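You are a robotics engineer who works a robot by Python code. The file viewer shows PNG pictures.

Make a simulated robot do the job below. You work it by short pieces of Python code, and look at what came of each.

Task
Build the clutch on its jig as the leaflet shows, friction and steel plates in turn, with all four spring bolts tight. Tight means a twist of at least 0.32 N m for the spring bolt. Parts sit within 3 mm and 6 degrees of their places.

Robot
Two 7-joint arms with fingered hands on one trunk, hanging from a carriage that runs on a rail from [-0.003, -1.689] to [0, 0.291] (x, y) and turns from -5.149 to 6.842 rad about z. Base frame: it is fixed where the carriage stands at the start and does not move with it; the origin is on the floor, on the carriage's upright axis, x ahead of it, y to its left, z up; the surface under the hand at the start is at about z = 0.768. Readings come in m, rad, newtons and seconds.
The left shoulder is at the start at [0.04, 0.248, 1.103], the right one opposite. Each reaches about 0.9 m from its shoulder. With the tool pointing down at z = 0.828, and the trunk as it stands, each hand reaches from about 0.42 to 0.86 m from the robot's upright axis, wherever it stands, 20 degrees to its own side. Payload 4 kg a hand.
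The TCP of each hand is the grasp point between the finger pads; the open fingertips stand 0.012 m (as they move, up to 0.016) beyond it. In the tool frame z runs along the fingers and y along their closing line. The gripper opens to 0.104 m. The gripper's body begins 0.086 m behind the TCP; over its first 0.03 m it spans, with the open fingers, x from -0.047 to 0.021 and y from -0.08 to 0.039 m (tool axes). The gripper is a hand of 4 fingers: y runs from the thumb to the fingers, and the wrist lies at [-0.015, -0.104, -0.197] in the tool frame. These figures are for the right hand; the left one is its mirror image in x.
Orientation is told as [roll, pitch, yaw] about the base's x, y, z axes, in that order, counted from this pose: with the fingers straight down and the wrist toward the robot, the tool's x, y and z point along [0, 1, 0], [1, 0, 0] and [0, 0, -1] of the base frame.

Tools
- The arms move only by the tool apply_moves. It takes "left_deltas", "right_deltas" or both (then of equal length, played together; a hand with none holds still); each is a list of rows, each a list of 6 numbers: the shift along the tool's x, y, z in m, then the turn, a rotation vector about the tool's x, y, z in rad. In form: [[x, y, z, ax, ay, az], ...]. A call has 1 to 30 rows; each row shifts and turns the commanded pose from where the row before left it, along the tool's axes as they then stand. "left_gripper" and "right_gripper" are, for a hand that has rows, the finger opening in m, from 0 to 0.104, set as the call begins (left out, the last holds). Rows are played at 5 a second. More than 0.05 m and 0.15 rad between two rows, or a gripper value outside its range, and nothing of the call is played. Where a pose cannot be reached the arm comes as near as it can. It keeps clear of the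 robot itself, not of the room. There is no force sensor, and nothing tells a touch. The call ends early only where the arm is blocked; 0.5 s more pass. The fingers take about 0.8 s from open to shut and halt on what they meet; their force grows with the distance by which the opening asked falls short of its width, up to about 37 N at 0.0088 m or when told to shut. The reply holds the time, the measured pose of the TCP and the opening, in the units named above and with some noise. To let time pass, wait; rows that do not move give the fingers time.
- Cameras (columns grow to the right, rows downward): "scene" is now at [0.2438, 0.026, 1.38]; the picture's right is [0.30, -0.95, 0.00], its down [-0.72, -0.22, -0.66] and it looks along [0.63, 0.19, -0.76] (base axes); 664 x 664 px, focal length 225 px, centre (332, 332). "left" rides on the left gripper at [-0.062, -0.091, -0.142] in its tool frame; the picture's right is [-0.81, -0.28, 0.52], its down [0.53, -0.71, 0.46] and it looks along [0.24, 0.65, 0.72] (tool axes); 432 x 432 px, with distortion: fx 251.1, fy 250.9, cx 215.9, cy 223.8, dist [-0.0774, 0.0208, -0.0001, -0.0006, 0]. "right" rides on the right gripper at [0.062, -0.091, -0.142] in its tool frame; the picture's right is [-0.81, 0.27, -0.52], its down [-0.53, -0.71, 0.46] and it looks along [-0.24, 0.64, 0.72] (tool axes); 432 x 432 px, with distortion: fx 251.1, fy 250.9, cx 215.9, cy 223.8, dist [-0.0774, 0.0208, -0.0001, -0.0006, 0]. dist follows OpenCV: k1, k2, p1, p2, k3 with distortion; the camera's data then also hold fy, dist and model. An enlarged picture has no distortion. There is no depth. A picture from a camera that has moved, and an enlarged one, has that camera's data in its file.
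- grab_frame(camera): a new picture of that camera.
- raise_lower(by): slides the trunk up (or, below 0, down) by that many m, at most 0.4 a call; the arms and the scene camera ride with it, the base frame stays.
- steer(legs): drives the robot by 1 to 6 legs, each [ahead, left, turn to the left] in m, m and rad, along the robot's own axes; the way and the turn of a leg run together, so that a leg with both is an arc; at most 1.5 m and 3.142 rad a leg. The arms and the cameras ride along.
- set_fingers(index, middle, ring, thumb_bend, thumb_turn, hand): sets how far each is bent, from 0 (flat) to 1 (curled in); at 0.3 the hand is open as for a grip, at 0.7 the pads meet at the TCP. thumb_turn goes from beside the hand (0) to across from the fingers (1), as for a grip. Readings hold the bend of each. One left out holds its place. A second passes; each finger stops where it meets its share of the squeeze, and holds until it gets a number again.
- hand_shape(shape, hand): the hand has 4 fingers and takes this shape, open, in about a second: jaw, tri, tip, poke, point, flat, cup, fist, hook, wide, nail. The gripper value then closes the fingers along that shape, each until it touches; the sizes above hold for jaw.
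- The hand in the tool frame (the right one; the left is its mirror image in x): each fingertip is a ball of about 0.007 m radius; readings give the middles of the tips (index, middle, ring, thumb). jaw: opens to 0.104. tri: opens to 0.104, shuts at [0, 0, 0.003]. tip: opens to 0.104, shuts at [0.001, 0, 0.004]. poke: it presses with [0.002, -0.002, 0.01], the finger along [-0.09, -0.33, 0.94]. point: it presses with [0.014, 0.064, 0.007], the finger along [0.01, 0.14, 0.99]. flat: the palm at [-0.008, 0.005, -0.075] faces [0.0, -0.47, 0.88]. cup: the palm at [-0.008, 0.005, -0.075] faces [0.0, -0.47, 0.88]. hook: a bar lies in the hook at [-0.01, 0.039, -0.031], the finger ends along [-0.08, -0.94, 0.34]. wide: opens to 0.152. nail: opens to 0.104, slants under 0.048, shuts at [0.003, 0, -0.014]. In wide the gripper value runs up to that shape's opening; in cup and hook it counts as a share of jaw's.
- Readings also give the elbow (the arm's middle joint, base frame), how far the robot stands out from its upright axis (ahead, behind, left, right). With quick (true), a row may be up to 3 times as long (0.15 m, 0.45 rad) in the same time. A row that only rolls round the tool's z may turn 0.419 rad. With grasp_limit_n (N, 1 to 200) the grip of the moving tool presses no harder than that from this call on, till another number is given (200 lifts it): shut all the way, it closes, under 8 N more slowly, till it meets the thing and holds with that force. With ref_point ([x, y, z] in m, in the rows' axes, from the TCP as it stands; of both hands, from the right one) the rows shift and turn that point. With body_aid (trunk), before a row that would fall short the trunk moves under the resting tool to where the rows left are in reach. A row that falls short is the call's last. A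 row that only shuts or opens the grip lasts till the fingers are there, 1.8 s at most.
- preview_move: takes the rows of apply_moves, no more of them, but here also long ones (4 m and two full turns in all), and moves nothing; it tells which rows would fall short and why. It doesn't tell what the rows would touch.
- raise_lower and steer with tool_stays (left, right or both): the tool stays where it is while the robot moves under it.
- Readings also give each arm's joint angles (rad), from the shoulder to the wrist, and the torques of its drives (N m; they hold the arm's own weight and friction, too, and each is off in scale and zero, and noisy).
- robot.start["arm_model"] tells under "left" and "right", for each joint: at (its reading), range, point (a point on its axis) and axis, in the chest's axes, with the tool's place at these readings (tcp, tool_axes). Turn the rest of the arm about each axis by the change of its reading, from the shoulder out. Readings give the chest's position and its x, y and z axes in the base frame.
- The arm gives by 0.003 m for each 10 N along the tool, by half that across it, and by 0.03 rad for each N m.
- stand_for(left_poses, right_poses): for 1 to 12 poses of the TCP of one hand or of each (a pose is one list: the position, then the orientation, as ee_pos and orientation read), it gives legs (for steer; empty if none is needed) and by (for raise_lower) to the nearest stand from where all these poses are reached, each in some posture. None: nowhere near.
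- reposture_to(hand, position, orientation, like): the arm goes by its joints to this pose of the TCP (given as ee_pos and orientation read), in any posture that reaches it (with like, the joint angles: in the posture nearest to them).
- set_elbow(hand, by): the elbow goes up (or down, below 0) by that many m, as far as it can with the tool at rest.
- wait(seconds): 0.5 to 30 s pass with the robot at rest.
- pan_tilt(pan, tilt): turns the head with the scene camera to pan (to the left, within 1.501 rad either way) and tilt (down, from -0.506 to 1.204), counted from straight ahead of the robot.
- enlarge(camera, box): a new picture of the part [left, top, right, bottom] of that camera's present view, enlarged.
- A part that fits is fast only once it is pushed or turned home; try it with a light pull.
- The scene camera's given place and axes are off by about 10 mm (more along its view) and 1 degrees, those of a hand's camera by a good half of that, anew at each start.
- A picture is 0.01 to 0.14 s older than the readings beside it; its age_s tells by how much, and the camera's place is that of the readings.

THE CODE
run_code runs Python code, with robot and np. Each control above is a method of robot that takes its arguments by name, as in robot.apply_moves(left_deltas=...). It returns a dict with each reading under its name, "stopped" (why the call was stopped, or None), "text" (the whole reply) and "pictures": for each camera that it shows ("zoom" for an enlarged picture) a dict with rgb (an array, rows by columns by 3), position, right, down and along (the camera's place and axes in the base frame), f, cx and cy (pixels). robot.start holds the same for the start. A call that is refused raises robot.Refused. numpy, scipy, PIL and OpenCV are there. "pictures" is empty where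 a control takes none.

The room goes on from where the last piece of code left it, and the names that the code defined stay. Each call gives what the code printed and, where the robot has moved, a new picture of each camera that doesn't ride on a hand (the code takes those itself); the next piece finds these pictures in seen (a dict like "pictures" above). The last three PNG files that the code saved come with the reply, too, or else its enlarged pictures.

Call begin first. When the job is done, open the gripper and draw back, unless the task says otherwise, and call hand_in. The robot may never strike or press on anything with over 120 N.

Request:
begin()

```text
The code runs in /workdir/runs/start0.
time_s: 0.0
left_ee_pos: [0.4996, 0.3438, 1.1095]
left_orientation: [0.003, 0.0, 0.001]
left_finger_gap: 0.1038
left_shape: jaw
left_bend: [0.3, 0.3, 0.3, 0.3, 0.97]
left_fingertips: [[-0.006, 0.0575, 0.0034], [0.0112, 0.0584, 0.0042], [0.0277, 0.0591, 0.0003], [0.0003, -0.0586, 0.002]]
left_joint angles: [-0.211, 2.002, 0.586, 1.977, 1.714, -1.176, 0.668]
left_joint torques: [8.99, 8.19, 7.03, -3.11, -0.45, 0.4, 0.1]
left_elbow: [0.0974, 0.5375, 1.2483]
right_ee_pos: [0.569, -0.1621, 1.0386]
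right_orientation: [0.0, 0.0, -0.001]
right_finger_gap: 0.1035
right_shape: jaw
right_bend: [0.3, 0.3, 0.3, 0.3, 0.97]
right_fingertips: [[0.0056, 0.058, 0.0027], [-0.0115, 0.0597, 0.0041], [-0.0272, 0.0591, -0.0002], [-0.0001, -0.0587, 0.0018]]
right_joint angles: [1.728, 0.819, -1.398, 1.873, -1.943, 1.489, -2.1]
right_joint torques: [10.56, -1.9, 11.33, -0.64, -0.55, -0.65, 0.0]
right_elbow: [0.2805, -0.465, 1.145]
trunk travel left (down, up): [-0.225, 0.538]
robot x, y, heading: [-0.001, 0.0066, -0.001]
stands out: [0.645, 0.094, 0.617, 0.537]
chest position: [0.0008, 0.0003, 1.1025]
chest axes: [[1.0, 0.0, 0.0], [0.0, 1.0, 0.0], [0.0, 0.0, 1.0]]
head pan, tilt: [0.302, 0.855]
at 0 s; pictures: scene
```

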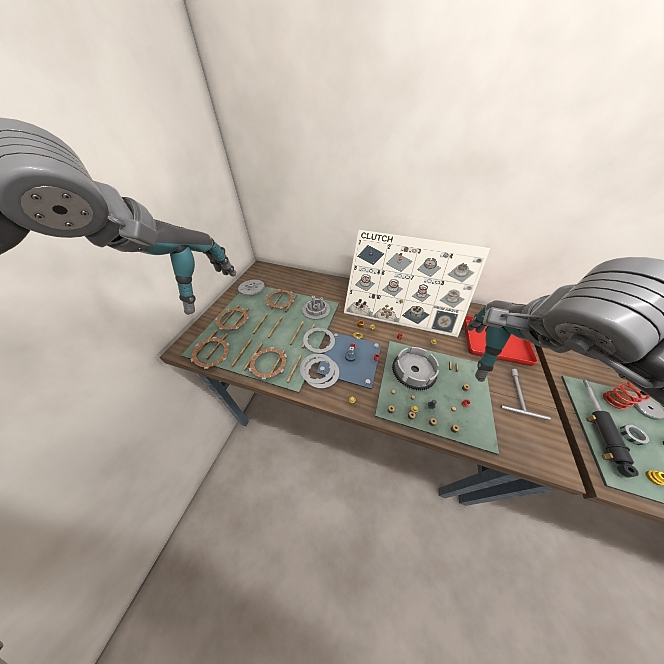

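```python
import numpy as np, pickle
from PIL import Image
def sv(p,name):
    Image.fromarray(p['rgb']).save(name)
r=robot.enlarge(camera='scene',box=[340,215,500,345]); sv(r['pictures']['zoom'],'a.png'); print(r['text'])
r=robot.enlarge(camera='scene',box=[180,260,350,410]); sv(r['pictures']['zoom'],'b.png')
r=robot.enlarge(camera='scene',box=[330,300,560,470]); sv(r['pictures']['zoom'],'c.png')
print({k:v for k,v in r['pictures']['zoom'].items() if k!='rgb'})
print(robot.start.keys()); print(robot.start['arm_model'])
```

```text
4.15 times; it has an f, cx and cy of its own
{'position': array([0.2438, 0.026 , 1.38  ]), 'right': array([ 0.2969, -0.9549,  0.    ]), 'down': array([-0.7211, -0.2242, -0.6556]), 'along': array([ 0.626 ,  0.1947, -0.7551]), 'f': 649.7, 'cx': 5.8, 'cy': 179.0, 'age_s': 0.092}
dict_keys(['stopped', 'text', 'time_s', 'left_ee_pos', 'left_orientation', 'left_finger_gap', 'left_shape', 'left_bend', 'left_fingertips', 'left_joint angles', 'left_joint torques', 'left_elbow', 'right_ee_pos', 'right_orientation', 'right_finger_gap', 'right_shape', 'right_bend', 'right_fingertips', 'right_joint angles', 'right_joint torques', 'right_elbow', 'trunk travel left (down, up)', 'robot x, y, heading', 'stands out', 'chest position', 'chest axes', 'head pan, tilt', 'pictures', 'arm_model'])
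{'left': {'at': [-0.21031, 2.00137, 0.58573, 1.97763, 1.71426, -1.1767, 0.66846], 'range': [[-1.15192, 2.96706], [-0.40143, 2.56563], [-2.56563, 2.56563], [0.03491, 2.51327], [-2.86234, 2.86234], [-2.00713, 2.00713], [-3.00197, 3.00197]], 'point': [[0.04, 0.1765, 0.0], [0.04, 0.2483, 0.0], [0.0485, 0.3367, 0.0398], [0.0966, 0.536, 0.1422], [0.2014, 0.4946, 0.1722], [0.3951, 0.358, 0.2033], [0.4282, 0.358, 0.1594]], 'axis': [[0.0, -1.0, 0.0], [0.978, 0.0, -0.2088], [-0.0872, -0.9087, -0.4082], [0.3825, 0.3478, -0.856], [-0.8103, 0.5714, -0.1299], [-0.4941, -0.7854, -0.3728], [-0.6021, -0.0002, 0.7984]], 'slides': [False, False, False, False, False, False, False], 'tcp': [0.4996, 0.343, 0.0061], 'tool_axes': [[-0.0009, 1.0, -0.0004], [1.0, 0.0009, 0.0003], [0.0003, -0.0004, -1.0]]}, 'right': {'at': [1.72805, 0.81838, -1.39836, 1.87291, -1.94203, 1.48859, -2.10033], 'range': [[-1.15192, 2.96706], [-0.40143, 2.56563], [-2.56563, 2.56563], [0.03491, 2.51327], [-2.86234, 2.86234], [-2.00713, 2.00713], [-3.00197, 3.00197]], 'point': [[0.04, -0.1765, 0.0], [0.04, -0.2483, 0.0], [0.1057, -0.3193, 0.0104], [0.28, -0.4645, 0.0434], [0.3569, -0.383, 0.0759], [0.4649, -0.1774, 0.1326], [0.498, -0.1774, 0.0887]], 'axis': [[0.0, -1.0, 0.0], [0.1566, 0.0, -0.9877], [0.6749, -0.7301, 0.107], [-0.2781, -0.1173, 0.9534], [0.4516, 0.86, 0.2375], [-0.6892, 0.5054, -0.5193], [0.6018, 0.0, -0.7987]], 'slides': [False, False, False, False, False, False, False], 'tcp': [0.5693, -0.1624, -0.0646], 'tool_axes': [[0.0002, 1.0, 0.0001], [1.0, -0.0002, -0.0001], [-0.0001, 0.0001, -1.0]]}}
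at 0 s; pictures: a.png, b.png, c.png
```

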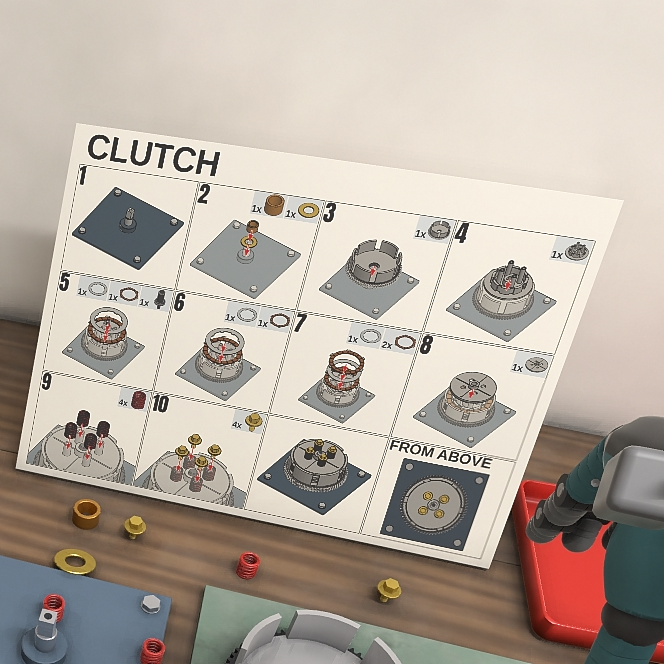

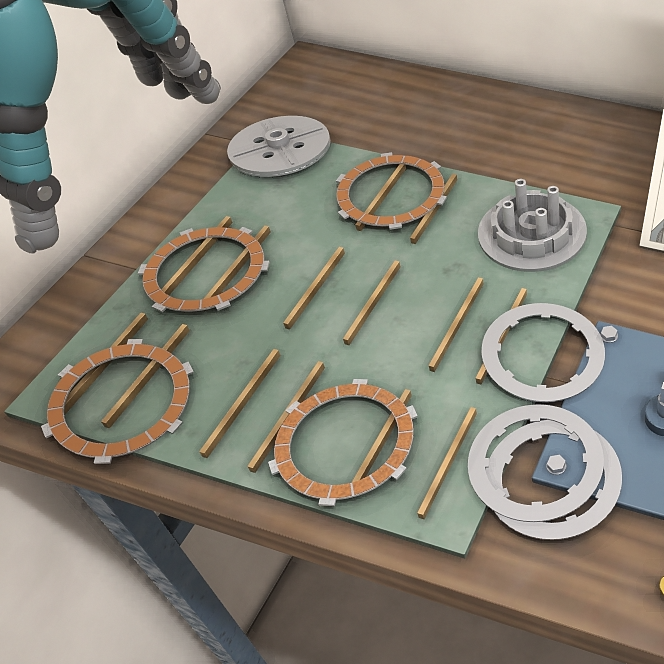

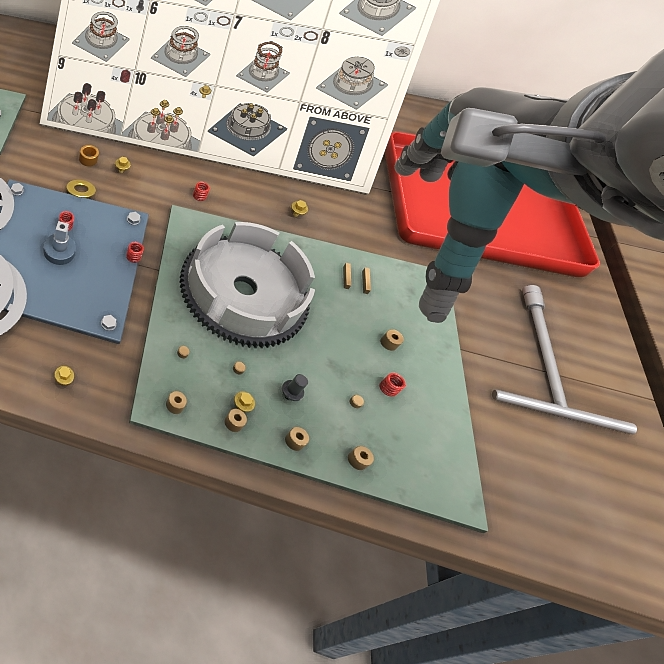

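```python
r=robot.enlarge(camera='scene',box=[345,235,425,315]); sv(r['pictures']['zoom'],'a.png'); print(r['text'])
r=robot.enlarge(camera='scene',box=[410,245,490,325]); sv(r['pictures']['zoom'],'b.png')
r=robot.enlarge(camera='scene',box=[340,265,420,345]); sv(r['pictures']['zoom'],'c.png')
```

```text
8.30 times; it has an f, cx and cy of its own
at 0 s; pictures: a.png, b.png, c.png
```

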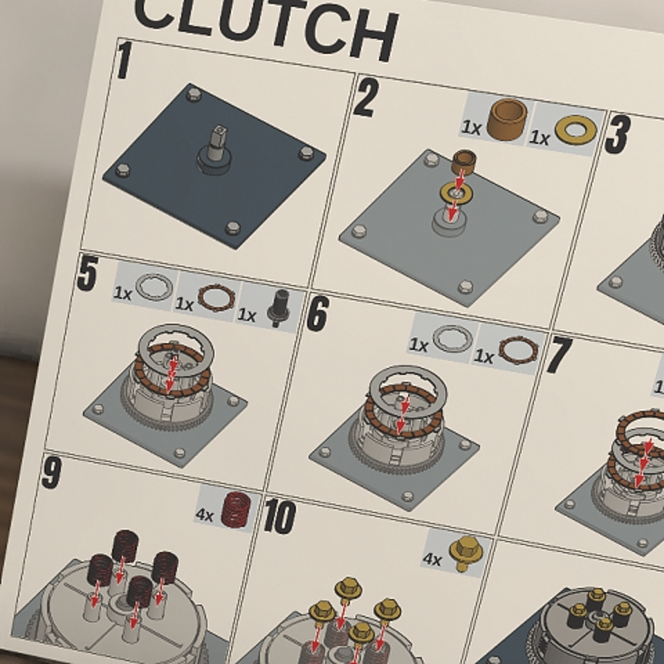

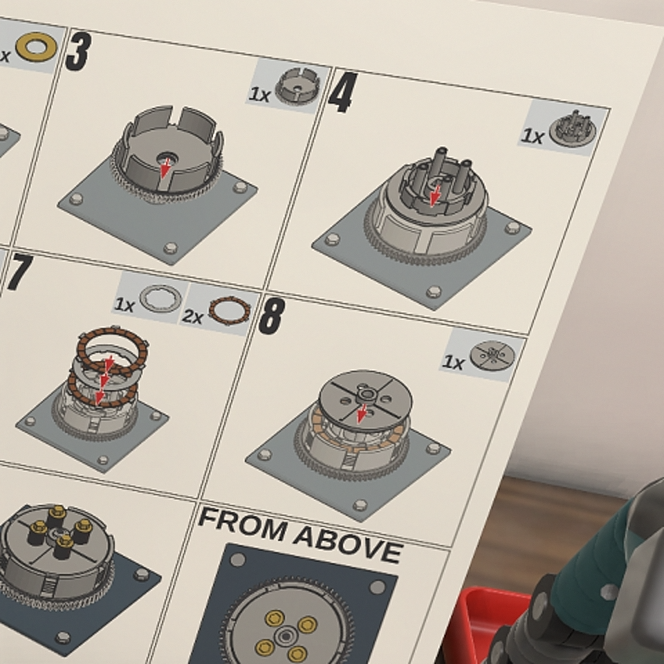

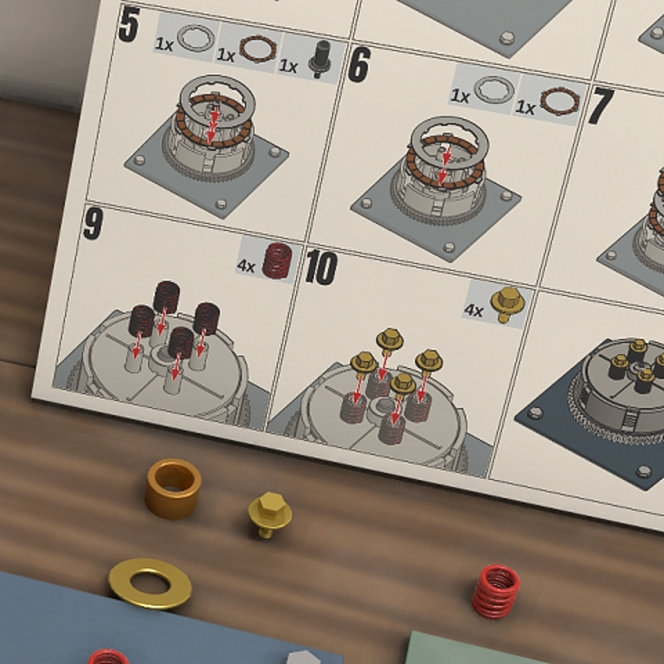

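```python
import time
r=robot.wait(seconds=1.0); print(r['text'])
r=robot.enlarge(camera='scene',box=[290,310,400,420]); sv(r['pictures']['zoom'],'a.png'); print(r['text'])
r=robot.enlarge(camera='scene',box=[375,335,485,445]); sv(r['pictures']['zoom'],'b.png')
r=robot.enlarge(camera='scene',box=[230,260,340,370]); sv(r['pictures']['zoom'],'c.png')
```

```text
time_s: 1.0
left_ee_pos: [0.4996, 0.3438, 1.1095]
left_orientation: [0.003, 0.0, 0.001]
left_finger_gap: 0.1038
left_shape: jaw
left_bend: [0.3, 0.3, 0.3, 0.3, 0.97]
left_fingertips: [[-0.006, 0.0575, 0.0034], [0.0112, 0.0584, 0.0042], [0.0277, 0.0591, 0.0003], [0.0003, -0.0586, 0.002]]
left_joint angles: [-0.209, 2.002, 0.586, 1.977, 1.714, -1.176, 0.668]
left_joint torques: [8.72, 8.25, 6.9, -2.7, -0.46, 0.44, 0.18]
left_elbow: [0.0974, 0.5375, 1.2483]
right_ee_pos: [0.569, -0.1622, 1.0386]
right_orientation: [0.0, 0.0, -0.001]
right_finger_gap: 0.1035
right_shape: jaw
right_bend: [0.3, 0.3, 0.3, 0.3, 0.97]
right_fingertips: [[0.0056, 0.058, 0.0027], [-0.0115, 0.0597, 0.0041], [-0.0272, 0.0591, -0.0002], [-0.0001, -0.0587, 0.0018]]
right_joint angles: [1.728, 0.819, -1.398, 1.873, -1.943, 1.489, -2.1]
right_joint torques: [10.31, -2.03, 11.59, -0.71, -0.54, -0.63, -0.04]
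right_elbow: [0.2805, -0.465, 1.145]
trunk travel left (down, up): [-0.225, 0.538]
robot x, y, heading: [-0.001, 0.0066, -0.001]
stands out: [0.645, 0.094, 0.617, 0.537]
chest position: [0.0008, 0.0003, 1.1025]
chest axes: [[1.0, 0.0, 0.0], [0.0, 1.0, 0.0], [0.0, 0.0, 1.0]]
head pan, tilt: [0.302, 0.855]
6.04 times; it has an f, cx and cy of its own
at 1 s; pictures: scene, a.png, b.png, c.png
```

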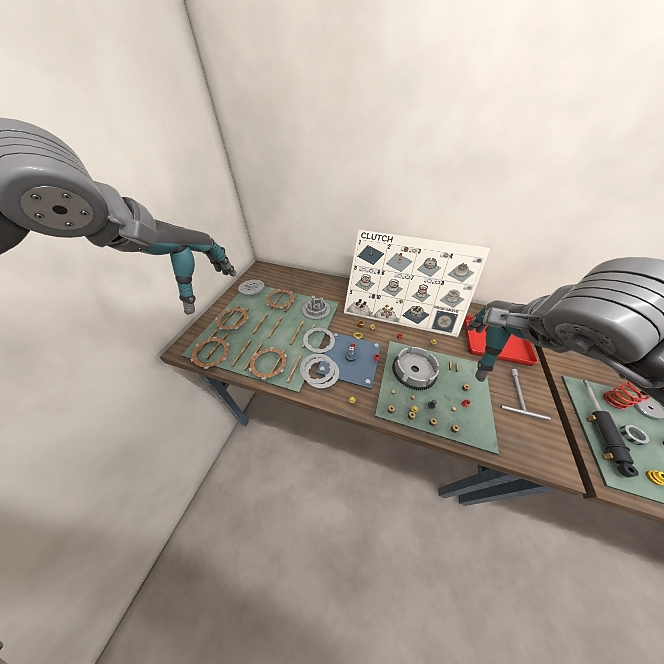

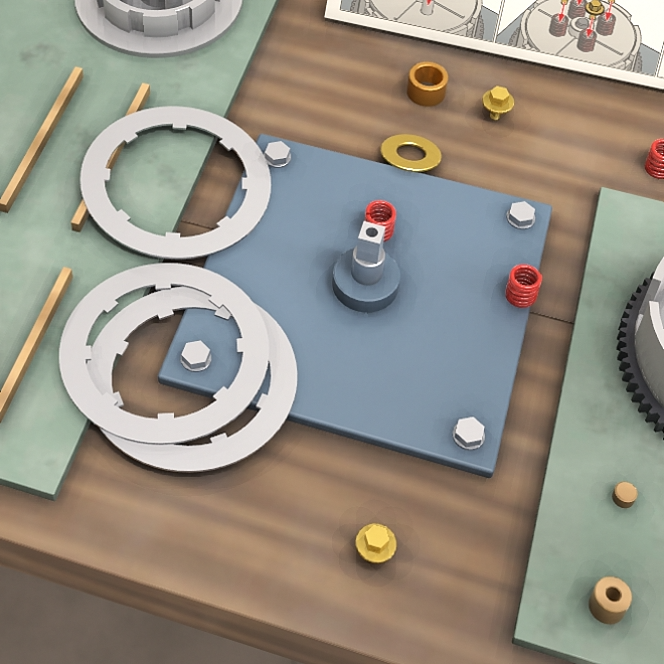

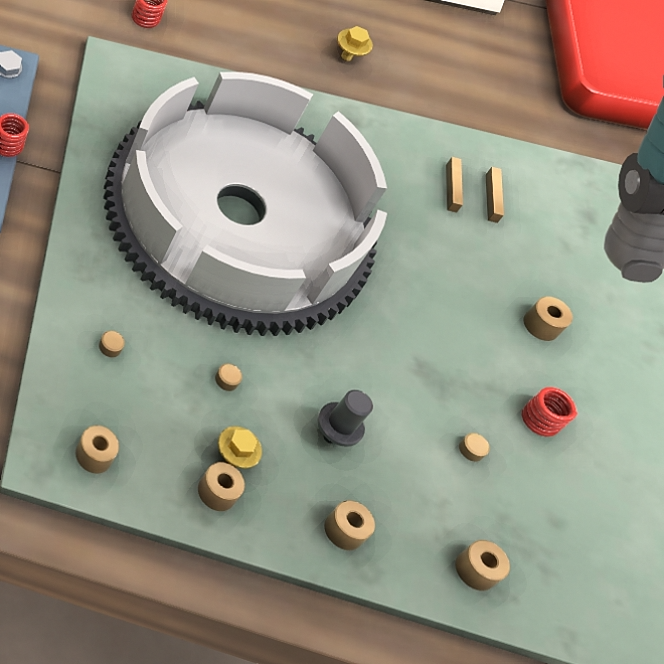

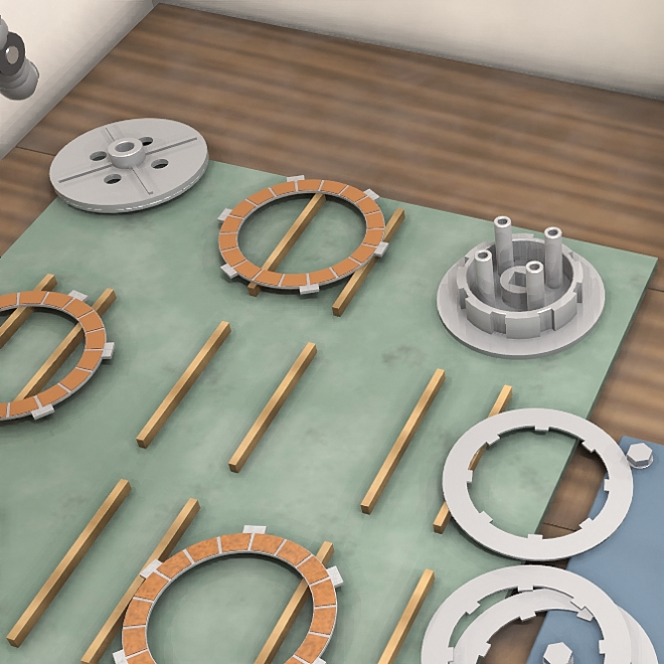

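```python
lib = r'''
import numpy as np, cv2, pickle, time
from PIL import Image, ImageDraw
from scipy.spatial.transform import Rotation as Rot
np.set_printoptions(precision=4, suppress=True, linewidth=160)
R0=np.array([[0,1,0],[1,0,0],[0,0,-1.]]).T
def o2R(o): return Rot.from_euler('xyz',o).as_matrix()@R0
def R2o(R): return Rot.from_matrix(R@R0.T).as_euler('xyz')
def sv(p,name):
    Image.fromarray(p['rgb'] if isinstance(p,dict) else p).save(name)
def camR(p):
    M=np.array([p['right'],p['down'],p['along']],float).T
    U,_,V=np.linalg.svd(M); return U@V
def Kd(p):
    K=np.array([[p['f'],0,p['cx']],[0,p.get('fy',p['f']),p['cy']],[0,0,1.]])
    d=np.array(p.get('dist',[0,0,0,0,0]),float)
    return K,d
def proj(p,X):
    X=np.asarray(X,float); sh=X.shape[:-1]
    c=(X.reshape(-1,3)-p['position'])@camR(p)
    K,d=Kd(p)
    x=c[:,0]/c[:,2]; y=c[:,1]/c[:,2]; r2=x*x+y*y
    k=1+d[0]*r2+d[1]*r2**2+d[4]*r2**3
    xd=x*k+2*d[2]*x*y+d[3]*(r2+2*x*x); yd=y*k+d[2]*(r2+2*y*y)+2*d[3]*x*y
    return np.stack([K[0,0]*xd+K[0,2],K[1,1]*yd+K[1,2]],-1).reshape(sh+(2,))
def ray(p,uv):
    uv=np.asarray(uv,float); sh=uv.shape[:-1]
    K,d=Kd(p)
    n=cv2.undistortPoints(uv.reshape(-1,1,2),K,d).reshape(-1,2)
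    v=np.c_[n,np.ones(len(n))]@camR(p).T
    v/=np.linalg.norm(v,axis=1,keepdims=True)
    return v.reshape(sh+(3,))
def onz(p,uv,z):
    v=ray(p,uv); t=(z-p['position'][2])/v[...,2]
    return p['position']+v*t[...,None]
def tri(obs):
    A=np.zeros((3,3));b=np.zeros(3)
    for p,uv in obs:
        v=ray(p,uv);M=np.eye(3)-np.outer(v,v);A+=M;b+=M@p['position']
    X=np.linalg.solve(A,b)
    res=[np.linalg.norm(np.cross(X-p['position'],ray(p,uv)))*1000 for p,uv in obs]
    return X,np.array(res)
def ortho(p,cx,cy,half,z,n=800,grid=None,halfy=None):
    # picture: up = +x, left = +y
    hy=halfy or half
    s=2*hy/n; m=int(round(2*half/s))
    jj,ii=np.meshgrid(np.arange(n),np.arange(m))
    X=np.stack([cx+half-(ii+.5)*s,cy+hy-(jj+.5)*s,np.full(ii.shape,z)],-1)
    uv=proj(p,X).astype(np.float32)
    im=cv2.remap(p['rgb'],uv[...,0],uv[...,1],cv2.INTER_CUBIC)
    if grid:
        im=im.copy()
        for x in np.arange(np.ceil((cx-half)/grid),np.floor((cx+half)/grid)+1)*grid:
            i=int(round((cx+half-x)/s-.5)); ov=im.copy(); cv2.line(ov,(0,i),(n,i),(0,0,255),1); im=cv2.addWeighted(im,.65,ov,.35,0); cv2.putText(im,'%.3f'%x,(2,i-2),0,0.4,(255,255,0),1)
        for y in np.arange(np.ceil((cy-hy)/grid),np.floor((cy+hy)/grid)+1)*grid:
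            j=int(round((cy+hy-y)/s-.5)); ov=im.copy(); cv2.line(ov,(j,0),(j,m),(0,0,255),1); im=cv2.addWeighted(im,.65,ov,.35,0); cv2.putText(im,'%.3f'%y,(j+2,12),0,0.4,(255,255,0),1)
    return im
'''
open('lib.py','w').write(lib); exec(lib)
r=robot.enlarge(camera='scene',box=[170,200,560,590]); p=r['pictures']['zoom']
sv(ortho(p,0.62,0.15,0.28,0.770,n=1400,grid=0.05,halfy=0.55),'a.png')
r=robot.grab_frame(camera='left'); print(r['text']); sv(r['pictures']['left'],'b.png'); print({k:v for k,v in r['pictures']['left'].items() if k!='rgb'})
r=robot.grab_frame(camera='right'); sv(r['pictures']['right'],'c.png'); print(r.keys())
```

```text
taken
{'position': array([0.41  , 0.279 , 1.2508]), 'right': array([-0.2734, -0.8117, -0.5161]), 'down': array([-0.7141,  0.5308, -0.4564]), 'along': array([ 0.6444,  0.2438, -0.7248]), 'f': 251.1, 'cx': 215.9, 'cy': 223.8, 'fy': 250.9, 'dist': array([-0.0774,  0.0208, -0.0001, -0.0006,  0.    ]), 'model': 'radial', 'age_s': 0.092}
dict_keys(['stopped', 'text', 'taken', 'pictures'])
at 1 s; pictures: a.png, b.png, c.png
```

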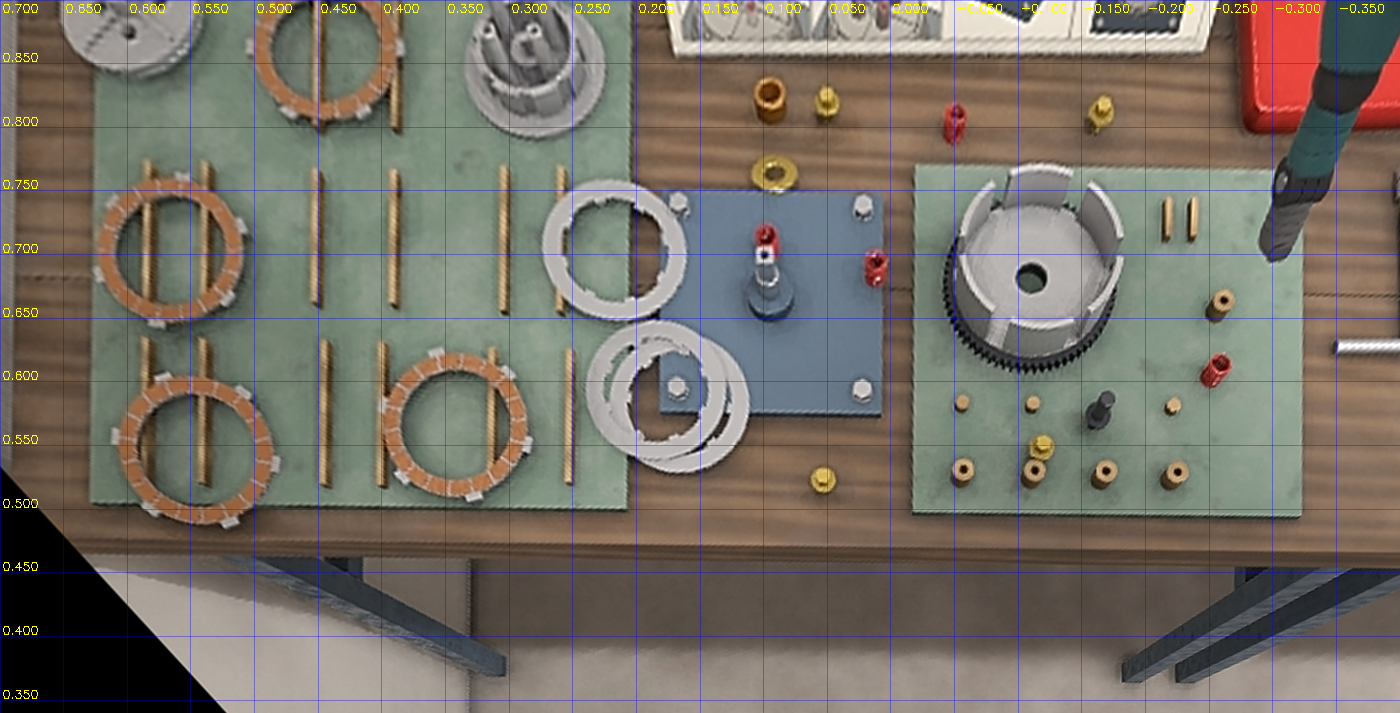

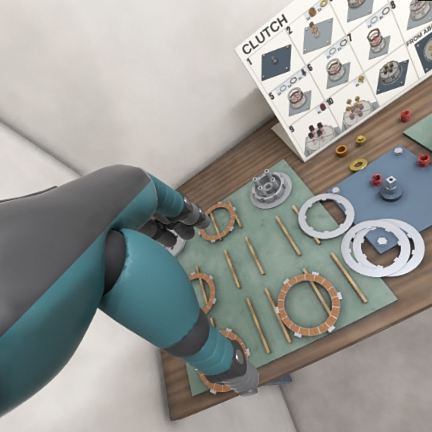

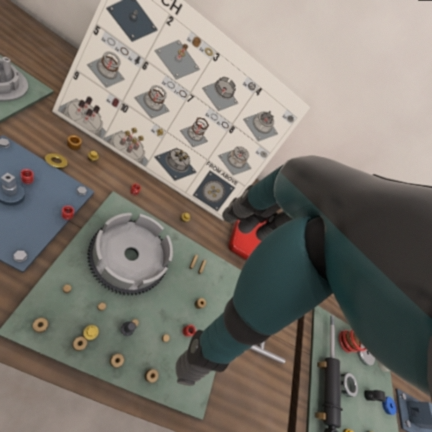

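```python
lib2 = r'''
S={}   # last readings
CMD={} # commanded pose that I keep
def upd(r):
    for k,v in r.items():
        if k not in('pictures','text'): S[k]=v
    return r
def pose(h): return np.array(S[h+'_ee_pos'],float), o2R(S[h+'_orientation'])
def sync(h=None):
    for k in ([h] if h else ['left','right']): CMD[k]=pose(k)
def rows_to(p0,Ra,p1,Rb,step=0.03,rstep=0.12,n=None):
    rv=Rot.from_matrix(Ra.T@Rb).as_rotvec(); d=np.array(p1)-p0
    if n is None: n=max(1,int(np.ceil(np.linalg.norm(d)/step-1e-9)),int(np.ceil(np.linalg.norm(rv)/rstep-1e-9)))
    rows=[];R=Ra
    for i in range(n):
        rows.append(list(map(float,np.r_[R.T@d/n,rv/n]))); R=R@Rot.from_rotvec(rv/n).as_matrix()
    return rows
def adv(P,rows):
    p,R=P[0].copy(),P[1].copy()
    for w in rows:
        p=p+R@np.array(w[:3]); R=R@Rot.from_rotvec(w[3:]).as_matrix()
    return p,R
def play(h,rows,grip=None,**kw):
    r=None
    for i in range(0,len(rows),30):
        a={h+'_deltas':rows[i:i+30]}
        if grip is not None and i==0: a[h+'_gripper']=float(grip)
        r=upd(robot.apply_moves(**a,**kw))
        CMD[h]=adv(CMD[h],rows[i:i+30])
        if r['stopped']:
            print('STOPPED',r['stopped']); sync(h); break
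    return r
def err(h):
    p,R=pose(h); return (p-CMD[h][0])*1000, Rot.from_matrix(R@CMD[h][1].T).as_rotvec()
def go(h,p=None,R=None,step=0.03,rstep=0.12,grip=None,v=True,n=None,**kw):
    p0,Ra=CMD[h]
    p=p0 if p is None else np.array(p,float)
    R=Ra if R is None else (R if np.ndim(R)==2 else o2R(R))
    r=play(h,rows_to(p0,Ra,p,R,step,rstep,n),grip,**kw)
    if v: rep(h)
    return r
def rel(h,d,**kw): return go(h,CMD[h][0]+np.array(d,float),None,**kw)
def rep(h):
    e=err(h); print(h,'p',np.array(S[h+'_ee_pos']),'o',np.array(S[h+'_orientation']),'err mm',e[0].round(1),'rad',e[1].round(3),'gap',S[h+'_finger_gap'])
def prev(h,p,R,frm=None):
    p0,Ra=frm or CMD[h]
    R=R if np.ndim(R)==2 else o2R(R)
    rows=rows_to(p0,Ra,np.array(p,float),R,step=0.05,rstep=0.15)
    if len(rows)>30: rows=rows_to(p0,Ra,np.array(p,float),R,n=30)
    return robot.preview_move(**{h+'_deltas':rows})['text']
'''
open('lib2.py','w').write(lib2); exec(lib2)
upd(robot.wait(seconds=0.5)); sync()
t=time.time()
print(prev('right',[0.56,-0.05,1.0],[0,0,0]))
r=go('right',[0.56,-0.05,1.0]); print(time.time()-t); print(r['text']); print(r['pictures'].keys())
t=time.time()
r=robot.enlarge(camera='right',box=[0,100,216,316]); print(time.time()-t); p=r['pictures']['zoom']; print(r['text'],{k:v for k,v in p.items() if k!='rgb'},p['rgb'].shape); sv(p,'a.png')
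r=robot.grab_frame(camera='right'); p=r['pictures']['right'];sv(p,'b.png');print({k:v for k,v in p.items() if k!='rgb'})
```

```text
every row is in reach
right fingertips at the last pose, as now bent (base frame): [[0.618, -0.044, 0.997], [0.619, -0.061, 0.996], [0.619, -0.078, 1.0], [0.501, -0.05, 0.998]]
right p [ 0.5611 -0.051   0.9996] o [ 0.     0.    -0.002] err mm [ 1.1 -1.  -0.4] rad [ 0.     0.    -0.001] gap 0.1035
0.6636896133422852
time_s: 2.9
left_ee_pos: [0.4996, 0.3434, 1.1093]
left_orientation: [0.003, 0.0, 0.0]
left_finger_gap: 0.1038
left_shape: jaw
left_bend: [0.3, 0.3, 0.3, 0.3, 0.97]
left_fingertips: [[-0.006, 0.0575, 0.0034], [0.0112, 0.0584, 0.0042], [0.0277, 0.0591, 0.0003], [0.0003, -0.0586, 0.002]]
left_joint angles: [-0.211, 2.002, 0.586, 1.977, 1.714, -1.176, 0.668]
left_joint torques: [8.75, 7.44, 6.53, -3.02, -0.49, 0.41, 0.18]
left_elbow: [0.0974, 0.5375, 1.2483]
right_ee_pos: [0.5611, -0.051, 0.9996]
right_orientation: [0.0, 0.0, -0.002]
right_finger_gap: 0.1035
right_shape: jaw
right_bend: [0.3, 0.3, 0.3, 0.3, 0.97]
right_fingertips: [[0.0056, 0.058, 0.0027], [-0.0115, 0.0597, 0.0041], [-0.0272, 0.0591, -0.0002], [-0.0001, -0.0587, 0.0018]]
right_joint angles: [1.693, 0.546, -1.457, 1.82, -2.042, 1.524, -1.881]
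right_joint torques: [11.28, -0.9, 11.78, -0.24, -0.56, -0.5, -0.01]
right_elbow: [0.3331, -0.3869, 1.1412]
right joints allow a turn about the tool's z of: [2.269, -0.873]
trunk travel left (down, up): [-0.225, 0.538]
robot x, y, heading: [-0.001, 0.0066, -0.001]
stands out: [0.636, 0.094, 0.617, 0.457]
chest position: [0.0008, -0.0, 1.1025]
chest axes: [[1.0, -0.0001, 0.0], [0.0001, 1.0, -0.0002], [0.0, 0.0002, 1.0]]
head pan, tilt: [0.302, 0.855]
dict_keys([])
0.5663986206054688
1.88 times; it has an f, cx and cy of its own {'position': array([0.4688, 0.0098, 1.1425]), 'right': array([ 0.2745, -0.811 ,  0.5166]), 'down': array([-0.7151, -0.5313, -0.4543]), 'along': array([ 0.6429, -0.2446, -0.7258]), 'f': 472.8, 'cx': 431.6, 'cy': 247.9, 'age_s': 0.093} (432, 432, 3)
{'position': array([0.4688, 0.0098, 1.1425]), 'right': array([ 0.2745, -0.811 ,  0.5166]), 'down': array([-0.7151, -0.5313, -0.4543]), 'along': array([ 0.6429, -0.2446, -0.7258]), 'f': 251.1, 'cx': 215.9, 'cy': 223.8, 'fy': 250.9, 'dist': array([-0.0774,  0.0208, -0.0001, -0.0006,  0.    ]), 'model': 'radial', 'age_s': 0.093}
at 3 s; pictures: scene, a.png, b.png
```

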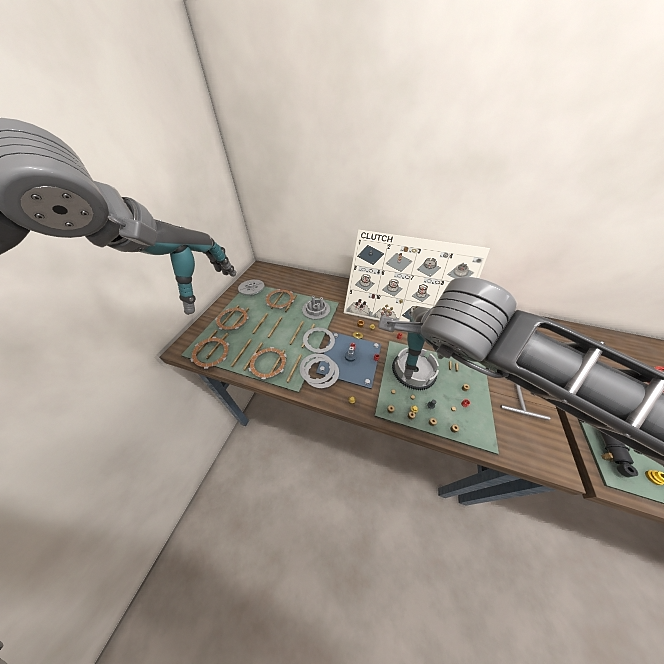

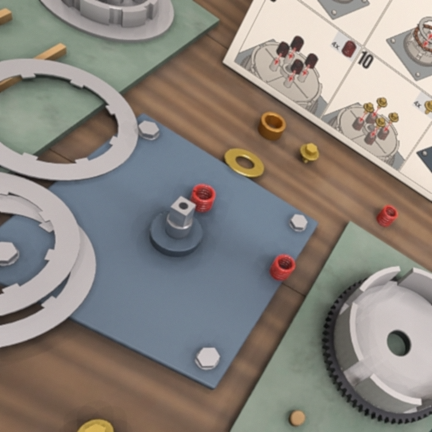

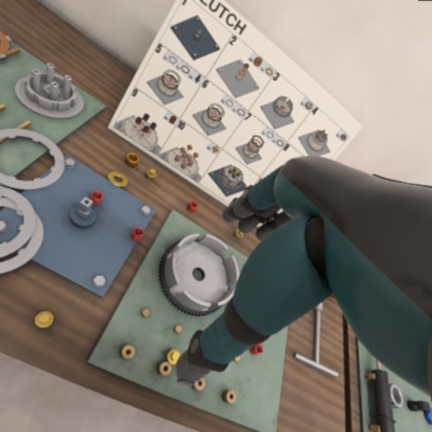

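```python
lib3 = r'''
def zoom(cam,box):
    p=robot.enlarge(camera=cam,box=[float(b) for b in box])['pictures']['zoom']; p['cam']=cam; return p
def mosaic(cam,box,nx,ny,skip=()):
    l,t,r,b=box; w=(r-l)/nx; hgt=(b-t)/ny; tiles=[]
    N=664 if cam=='scene' else 432
    for j in range(ny):
        for i in range(nx):
            if (i,j) in skip: continue
            m=0.04*w
            bx=[max(0,l+i*w-m),max(0,t+j*hgt-m),min(N,l+(i+1)*w+m),min(N,t+(j+1)*hgt+m)]
            tiles.append(zoom(cam,[round(x) for x in bx]))
    f=float(np.mean([q['f'] for q in tiles]))
    xs=[];ys=[]
    for q in tiles:
        H,W=q['rgb'].shape[:2]
        xs+=[(0-q['cx'])/q['f'],(W-q['cx'])/q['f']]; ys+=[(0-q['cy'])/q['f'],(H-q['cy'])/q['f']]
    cx=-min(xs)*f; cy=-min(ys)*f; W=int((max(xs)-min(xs))*f); H=int((max(ys)-min(ys))*f)
    acc=np.zeros((H,W,3),np.float32); ws=np.zeros((H,W),np.float32)
    for q in tiles:
        s=f/q['f']; M=np.array([[s,0,cx-s*q['cx']+PO*(s-1)],[0,s,cy-s*q['cy']+PO*(s-1)]])
        h_,w_=q['rgb'].shape[:2]
        wt=np.minimum.outer(np.minimum(np.arange(h_),np.arange(h_)[::-1]),np.minimum(np.arange(w_),np.arange(w_)[::-1])).astype(np.float32).clip(0,12)+1e-3
        wt=cv2.warpAffine(wt,M,(W,H)); im=cv2.warpAffine(q['rgb'].astype(np.float32),M,(W,H),flags=cv2.INTER_CUBIC,borderMode=cv2.BORDER_REPLICATE)
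        acc+=im*wt[...,None]; ws+=wt
    im=(acc/np.maximum(ws,1e-6)[...,None]).clip(0,255).astype(np.uint8)
    o={k:np.mean([q[k] for q in tiles],0) for k in('position','right','down','along')}
    o.update(rgb=im,f=f,cx=cx,cy=cy,cam=cam,S=dict(S))
    return o
PO=0.0
'''
open('lib3.py','w').write(lib3); exec(lib3)
CAL=[]
poses=[([0.56,-0.05,1.0],[0,0,0]),([0.62,0.02,0.95],[0,0.25,0]),([0.58,0.06,0.96],[0,0.1,0.5]),([0.62,-0.08,0.95],[0,0.3,0.7]),([0.62,0.08,0.97],[-0.2,0.3,-0.4]),([0.60,-0.14,0.94],[0.25,0.1,0.1]),([0.55,-0.2,0.96],[0,0.2,-0.3])]
for p_,o_ in poses: print(prev('right',p_,o_).split('\n')[0])
```

```text
every row is in reach
every row is in reach
every row is in reach
every row is in reach
every row is in reach
every row is in reach
every row is in reach
at 3 s; pictures: scene
```

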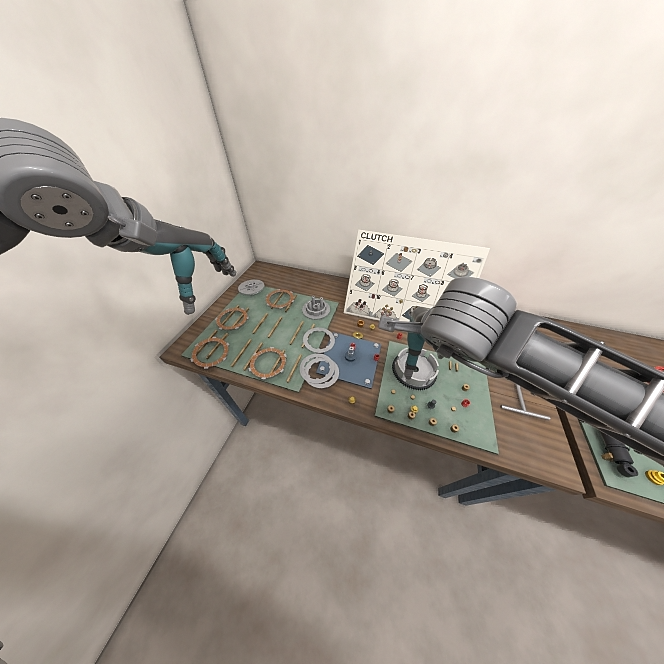

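```python
t=time.time()
for p_,o_ in poses:
    go('right',p_,o_); upd(robot.wait(seconds=0.5))
    CAL.append(mosaic('right',[0,0,432,432],3,3,skip=[(2,1),(2,2)]))
print(time.time()-t)
def sheet(ps,cols=4,w=400):
    ims=[cv2.resize(p['rgb'] if isinstance(p,dict) else p,(w,w),interpolation=cv2.INTER_AREA) for p in ps]
    while len(ims)%cols: ims.append(np.zeros_like(ims[0]))
    return np.vstack([np.hstack(ims[i:i+cols]) for i in range(0,len(ims),cols)])
sv(sheet(CAL),'a.png'); sv(CAL[1],'b.png'); print(CAL[1]['rgb'].shape,CAL[1]['f'])
```

```text
right p [ 0.5611 -0.051   0.9996] o [ 0.     0.    -0.001] err mm [ 1.1 -1.  -0.4] rad [ 0.     0.    -0.001] gap 0.1035
right p [0.6203 0.0188 0.9493] o [-0.001  0.255  0.002] err mm [ 0.3 -1.2 -0.7] rad [-0.001  0.005  0.002] gap 0.1035
right p [0.5798 0.0606 0.9605] o [0.001 0.096 0.502] err mm [-0.2  0.6  0.5] rad [ 0.003 -0.003  0.002] gap 0.1035
right p [ 0.6196 -0.0817  0.951 ] o [0.002 0.297 0.705] err mm [-0.4 -1.7  1. ] rad [ 0.003 -0.001  0.004] gap 0.1035
right p [0.6189 0.0787 0.9702] o [-0.2    0.302 -0.395] err mm [-1.1 -1.3  0.2] rad [0.001 0.002 0.005] gap 0.1035
right p [ 0.5992 -0.1406  0.9403] o [0.252 0.097 0.102] err mm [-0.8 -0.6  0.3] rad [ 0.002 -0.003  0.002] gap 0.1035
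right p [ 0.5502 -0.2004  0.9608] o [ 0.001  0.198 -0.299] err mm [ 0.2 -0.4  0.8] rad [ 0.    -0.002  0.001] gap 0.1035
37.20733404159546
(1222, 1223, 3) 659.6142857142856
at 16 s; pictures: scene, a.png, b.png
```

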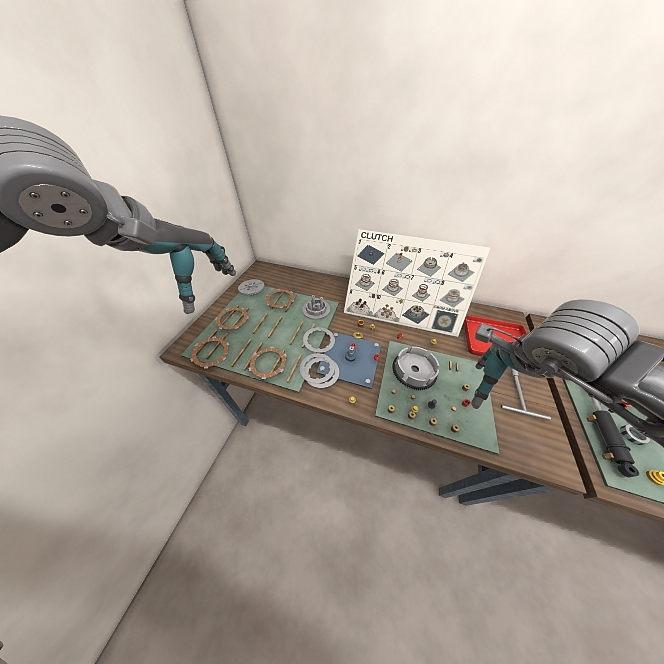

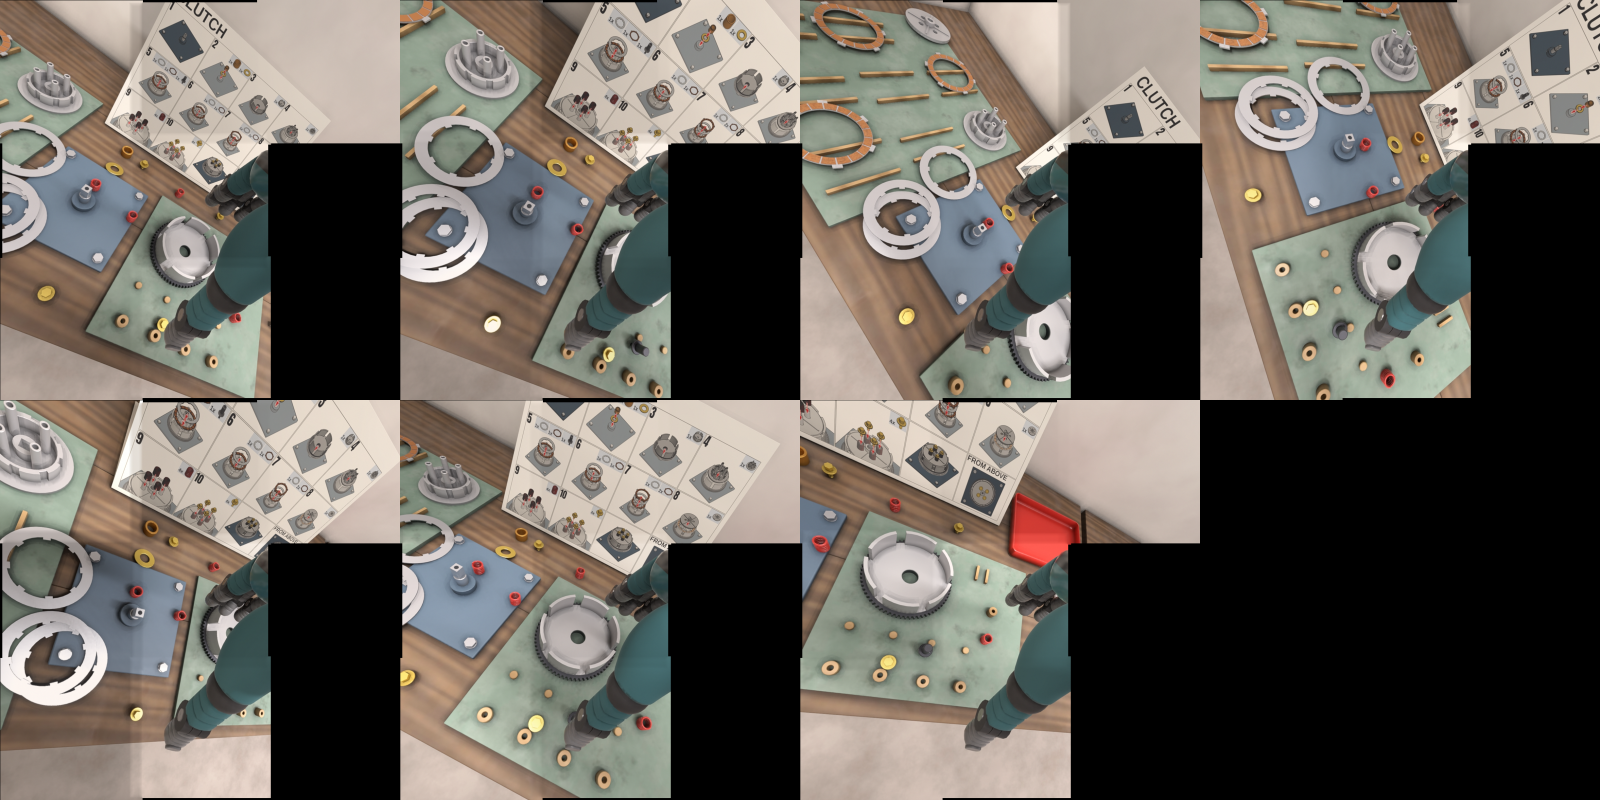

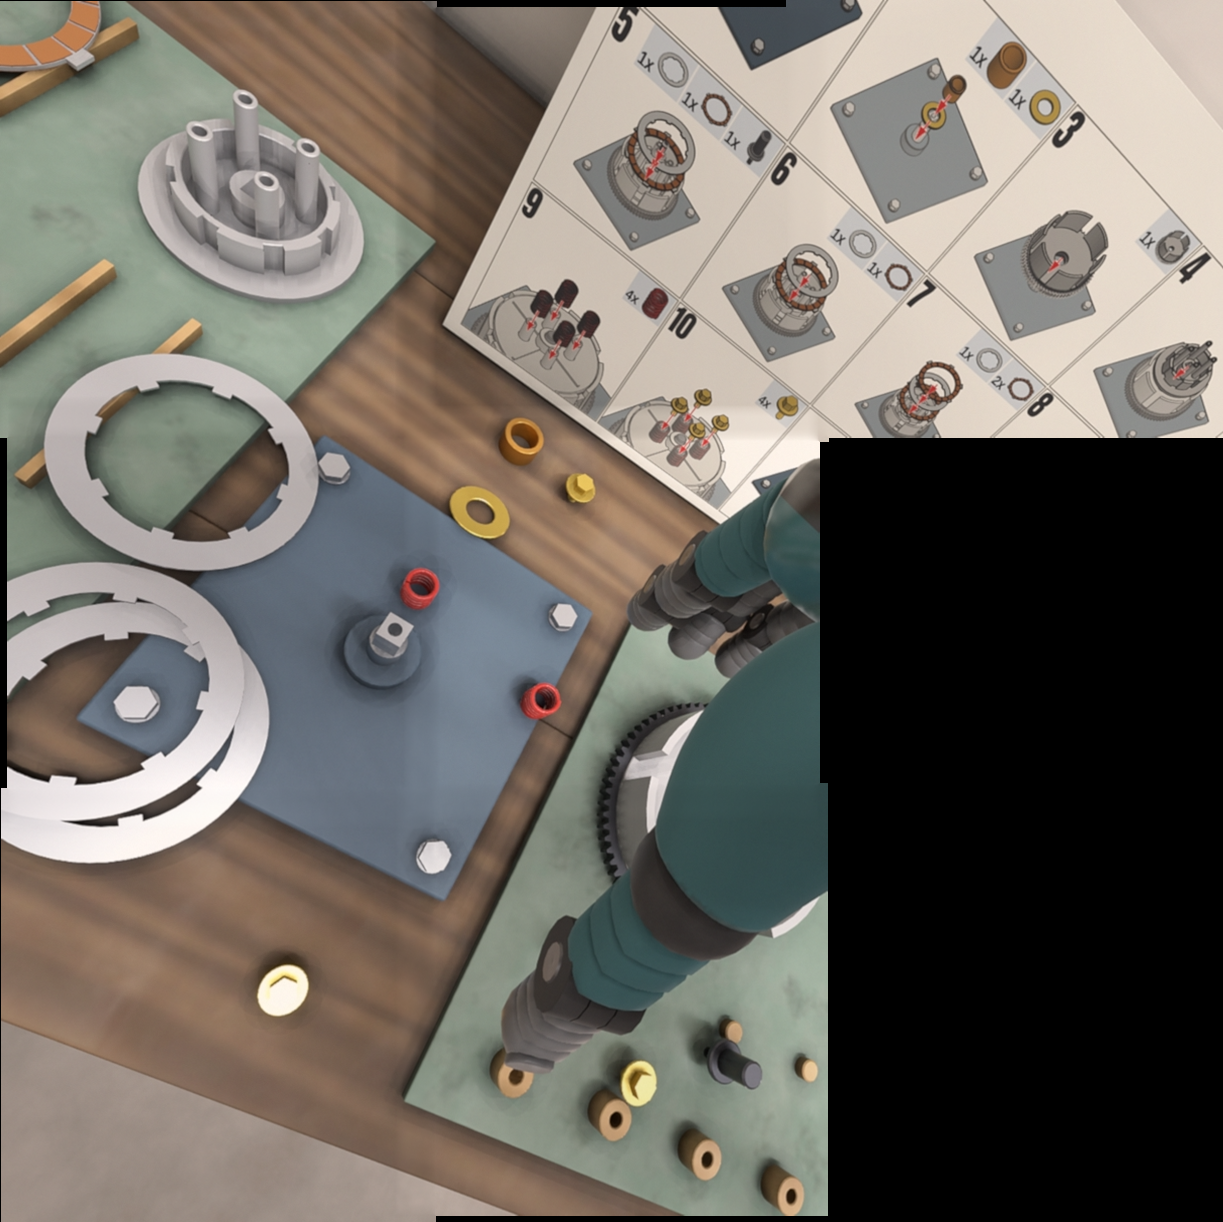

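```python
go('right',[0.52,-0.28,1.02],[0,0,0])
posesL=[([0.56,0.26,1.0],[0,0,0]),([0.62,0.18,0.95],[0,0.25,0]),([0.58,0.13,0.96],[0,0.1,-0.5]),([0.62,0.28,0.95],[0,0.3,-0.7]),([0.62,0.14,0.97],[0.2,0.3,0.4]),([0.62,0.36,0.94],[-0.25,0.1,-0.1]),([0.62,0.42,0.96],[0,0.2,0.3])]
ok=True
for p_,o_ in posesL:
    t_=prev('left',p_,o_).split('\n')[0]; print(t_); ok&=t_.startswith('every')
if ok:
  for p_,o_ in posesL:
    go('left',p_,o_); upd(robot.wait(seconds=0.5)); print(S['left_elbow'])
    CAL.append(mosaic('left',[0,0,432,432],3,3,skip=[(0,1),(0,2)]))
  go('left',[0.52,0.36,1.08],[0,0,0]); upd(robot.wait(seconds=0.5))
  CAL.append(mosaic('scene',[170,215,560,475],3,2))
  sv(sheet(CAL[7:]),'a.png'); sv(CAL[-1],'b.png')
```

```text
right p [ 0.5199 -0.2807  1.0208] o [0.002 0.    0.002] err mm [-0.1 -0.7  0.8] rad [0.002 0.    0.002] gap 0.1035
every row is in reach
every row is in reach
every row is in reach
every row is in reach
left hand would fall short: row 5, 6 (row 5: joint 1, 2 at its end (1 is at the shoulder); short by 0.007 m and 0.017 rad; another posture of the arm reaches the last pose; with body_aid the robot looks for a place from which the rows are in reach)
every row is in reach
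every row is in reach
at 18 s; pictures: scene
```

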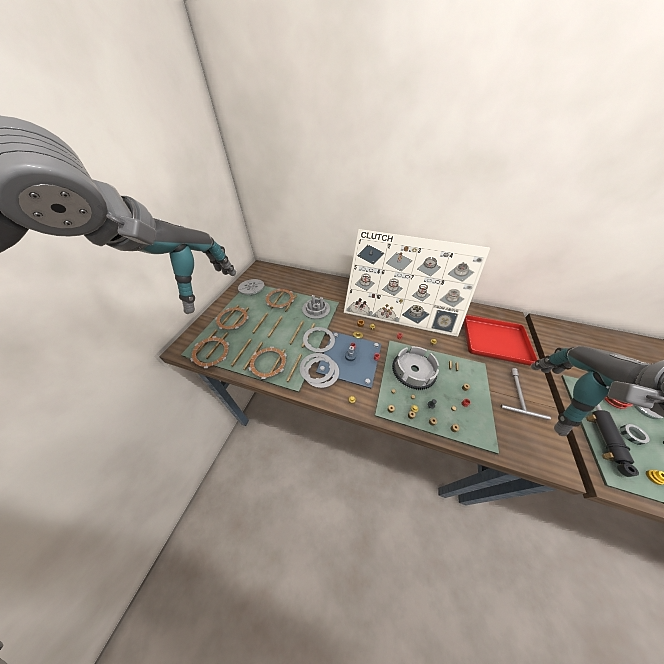

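```python
posesL[4]=([0.64,0.22,0.97],[0.2,0.2,0.3])
for p_,o_ in posesL:
    t_=prev('left',p_,o_).split('\n')[0]
    if not t_.startswith('every'): print('skip',t_); continue
    go('left',p_,o_); upd(robot.wait(seconds=0.5)); print(S['left_elbow'],S['left_joint angles'])
    CAL.append(mosaic('left',[0,0,432,432],3,3,skip=[(0,1),(0,2)]))
go('left',[0.52,0.36,1.08],[0,0,0]); upd(robot.wait(seconds=0.5))
CAL.append(mosaic('scene',[170,215,560,475],3,2))
sv(sheet(CAL[7:]),'a.png'); sv(CAL[-1],'b.png')
```

```text
left p [0.5606 0.2588 0.9992] o [0.003 0.    0.001] err mm [ 0.6 -1.2 -0.8] rad [0.003 0.    0.001] gap 0.1037
[0.183, 0.4791, 1.2828] [-0.553, 2.299, 0.599, 1.965, 1.55, -0.846, 1.007]
left p [0.6205 0.1783 0.9491] o [-0.007  0.255 -0.002] err mm [ 0.5 -1.7 -0.9] rad [-0.007  0.005 -0.   ] gap 0.1037
[0.2934, 0.4029, 1.2368] [-1.025, 2.564, 0.949, 1.511, 1.758, -1.044, 0.846]
left p [0.5793 0.1278 0.9603] o [ 0.005  0.097 -0.502] err mm [-0.7 -2.2  0.3] rad [ 0.003 -0.005 -0.002] gap 0.1037
[0.2757, 0.4357, 1.23] [-1.011, 2.45, 1.033, 1.744, 1.7, -0.862, 0.517]
left p [0.6195 0.2794 0.9497] o [-0.002  0.297 -0.699] err mm [-0.5 -0.6 -0.3] rad [-0.003 -0.001  0.002] gap 0.1037
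[0.2736, 0.4509, 1.2046] [-1.079, 2.393, 0.977, 1.353, 2.063, -1.084, -0.26]
skip left hand would fall short: row 7 (row 7: joint 1, 2 at its end (1 is at the shoulder); short by 0.004 m and 0.052 rad; another posture of the arm reaches the last pose; with body_aid the robot looks for a place from which the rows are in reach)
left p [0.6209 0.3576 0.9403] o [-0.257  0.098 -0.104] err mm [ 0.9 -2.4  0.3] rad [-0.007 -0.001 -0.003] gap 0.1037
[0.2034, 0.5089, 1.2058] [-0.89, 2.145, 0.707, 1.51, 2.075, -0.757, 0.239]
left p [0.6211 0.4192 0.9592] o [-0.006  0.195  0.296] err mm [ 1.1 -0.8 -0.8] rad [-0.004 -0.007 -0.003] gap 0.1037
[0.2141, 0.4779, 1.2517] [-0.745, 2.316, 0.506, 1.456, 1.873, -0.922, 0.682]
left p [0.5202 0.3586 1.0805] o [-0.008 -0.003  0.003] err mm [ 0.2 -1.4  0.5] rad [-0.008 -0.003  0.003] gap 0.1037
at 31 s; pictures: scene, a.png, b.png
```

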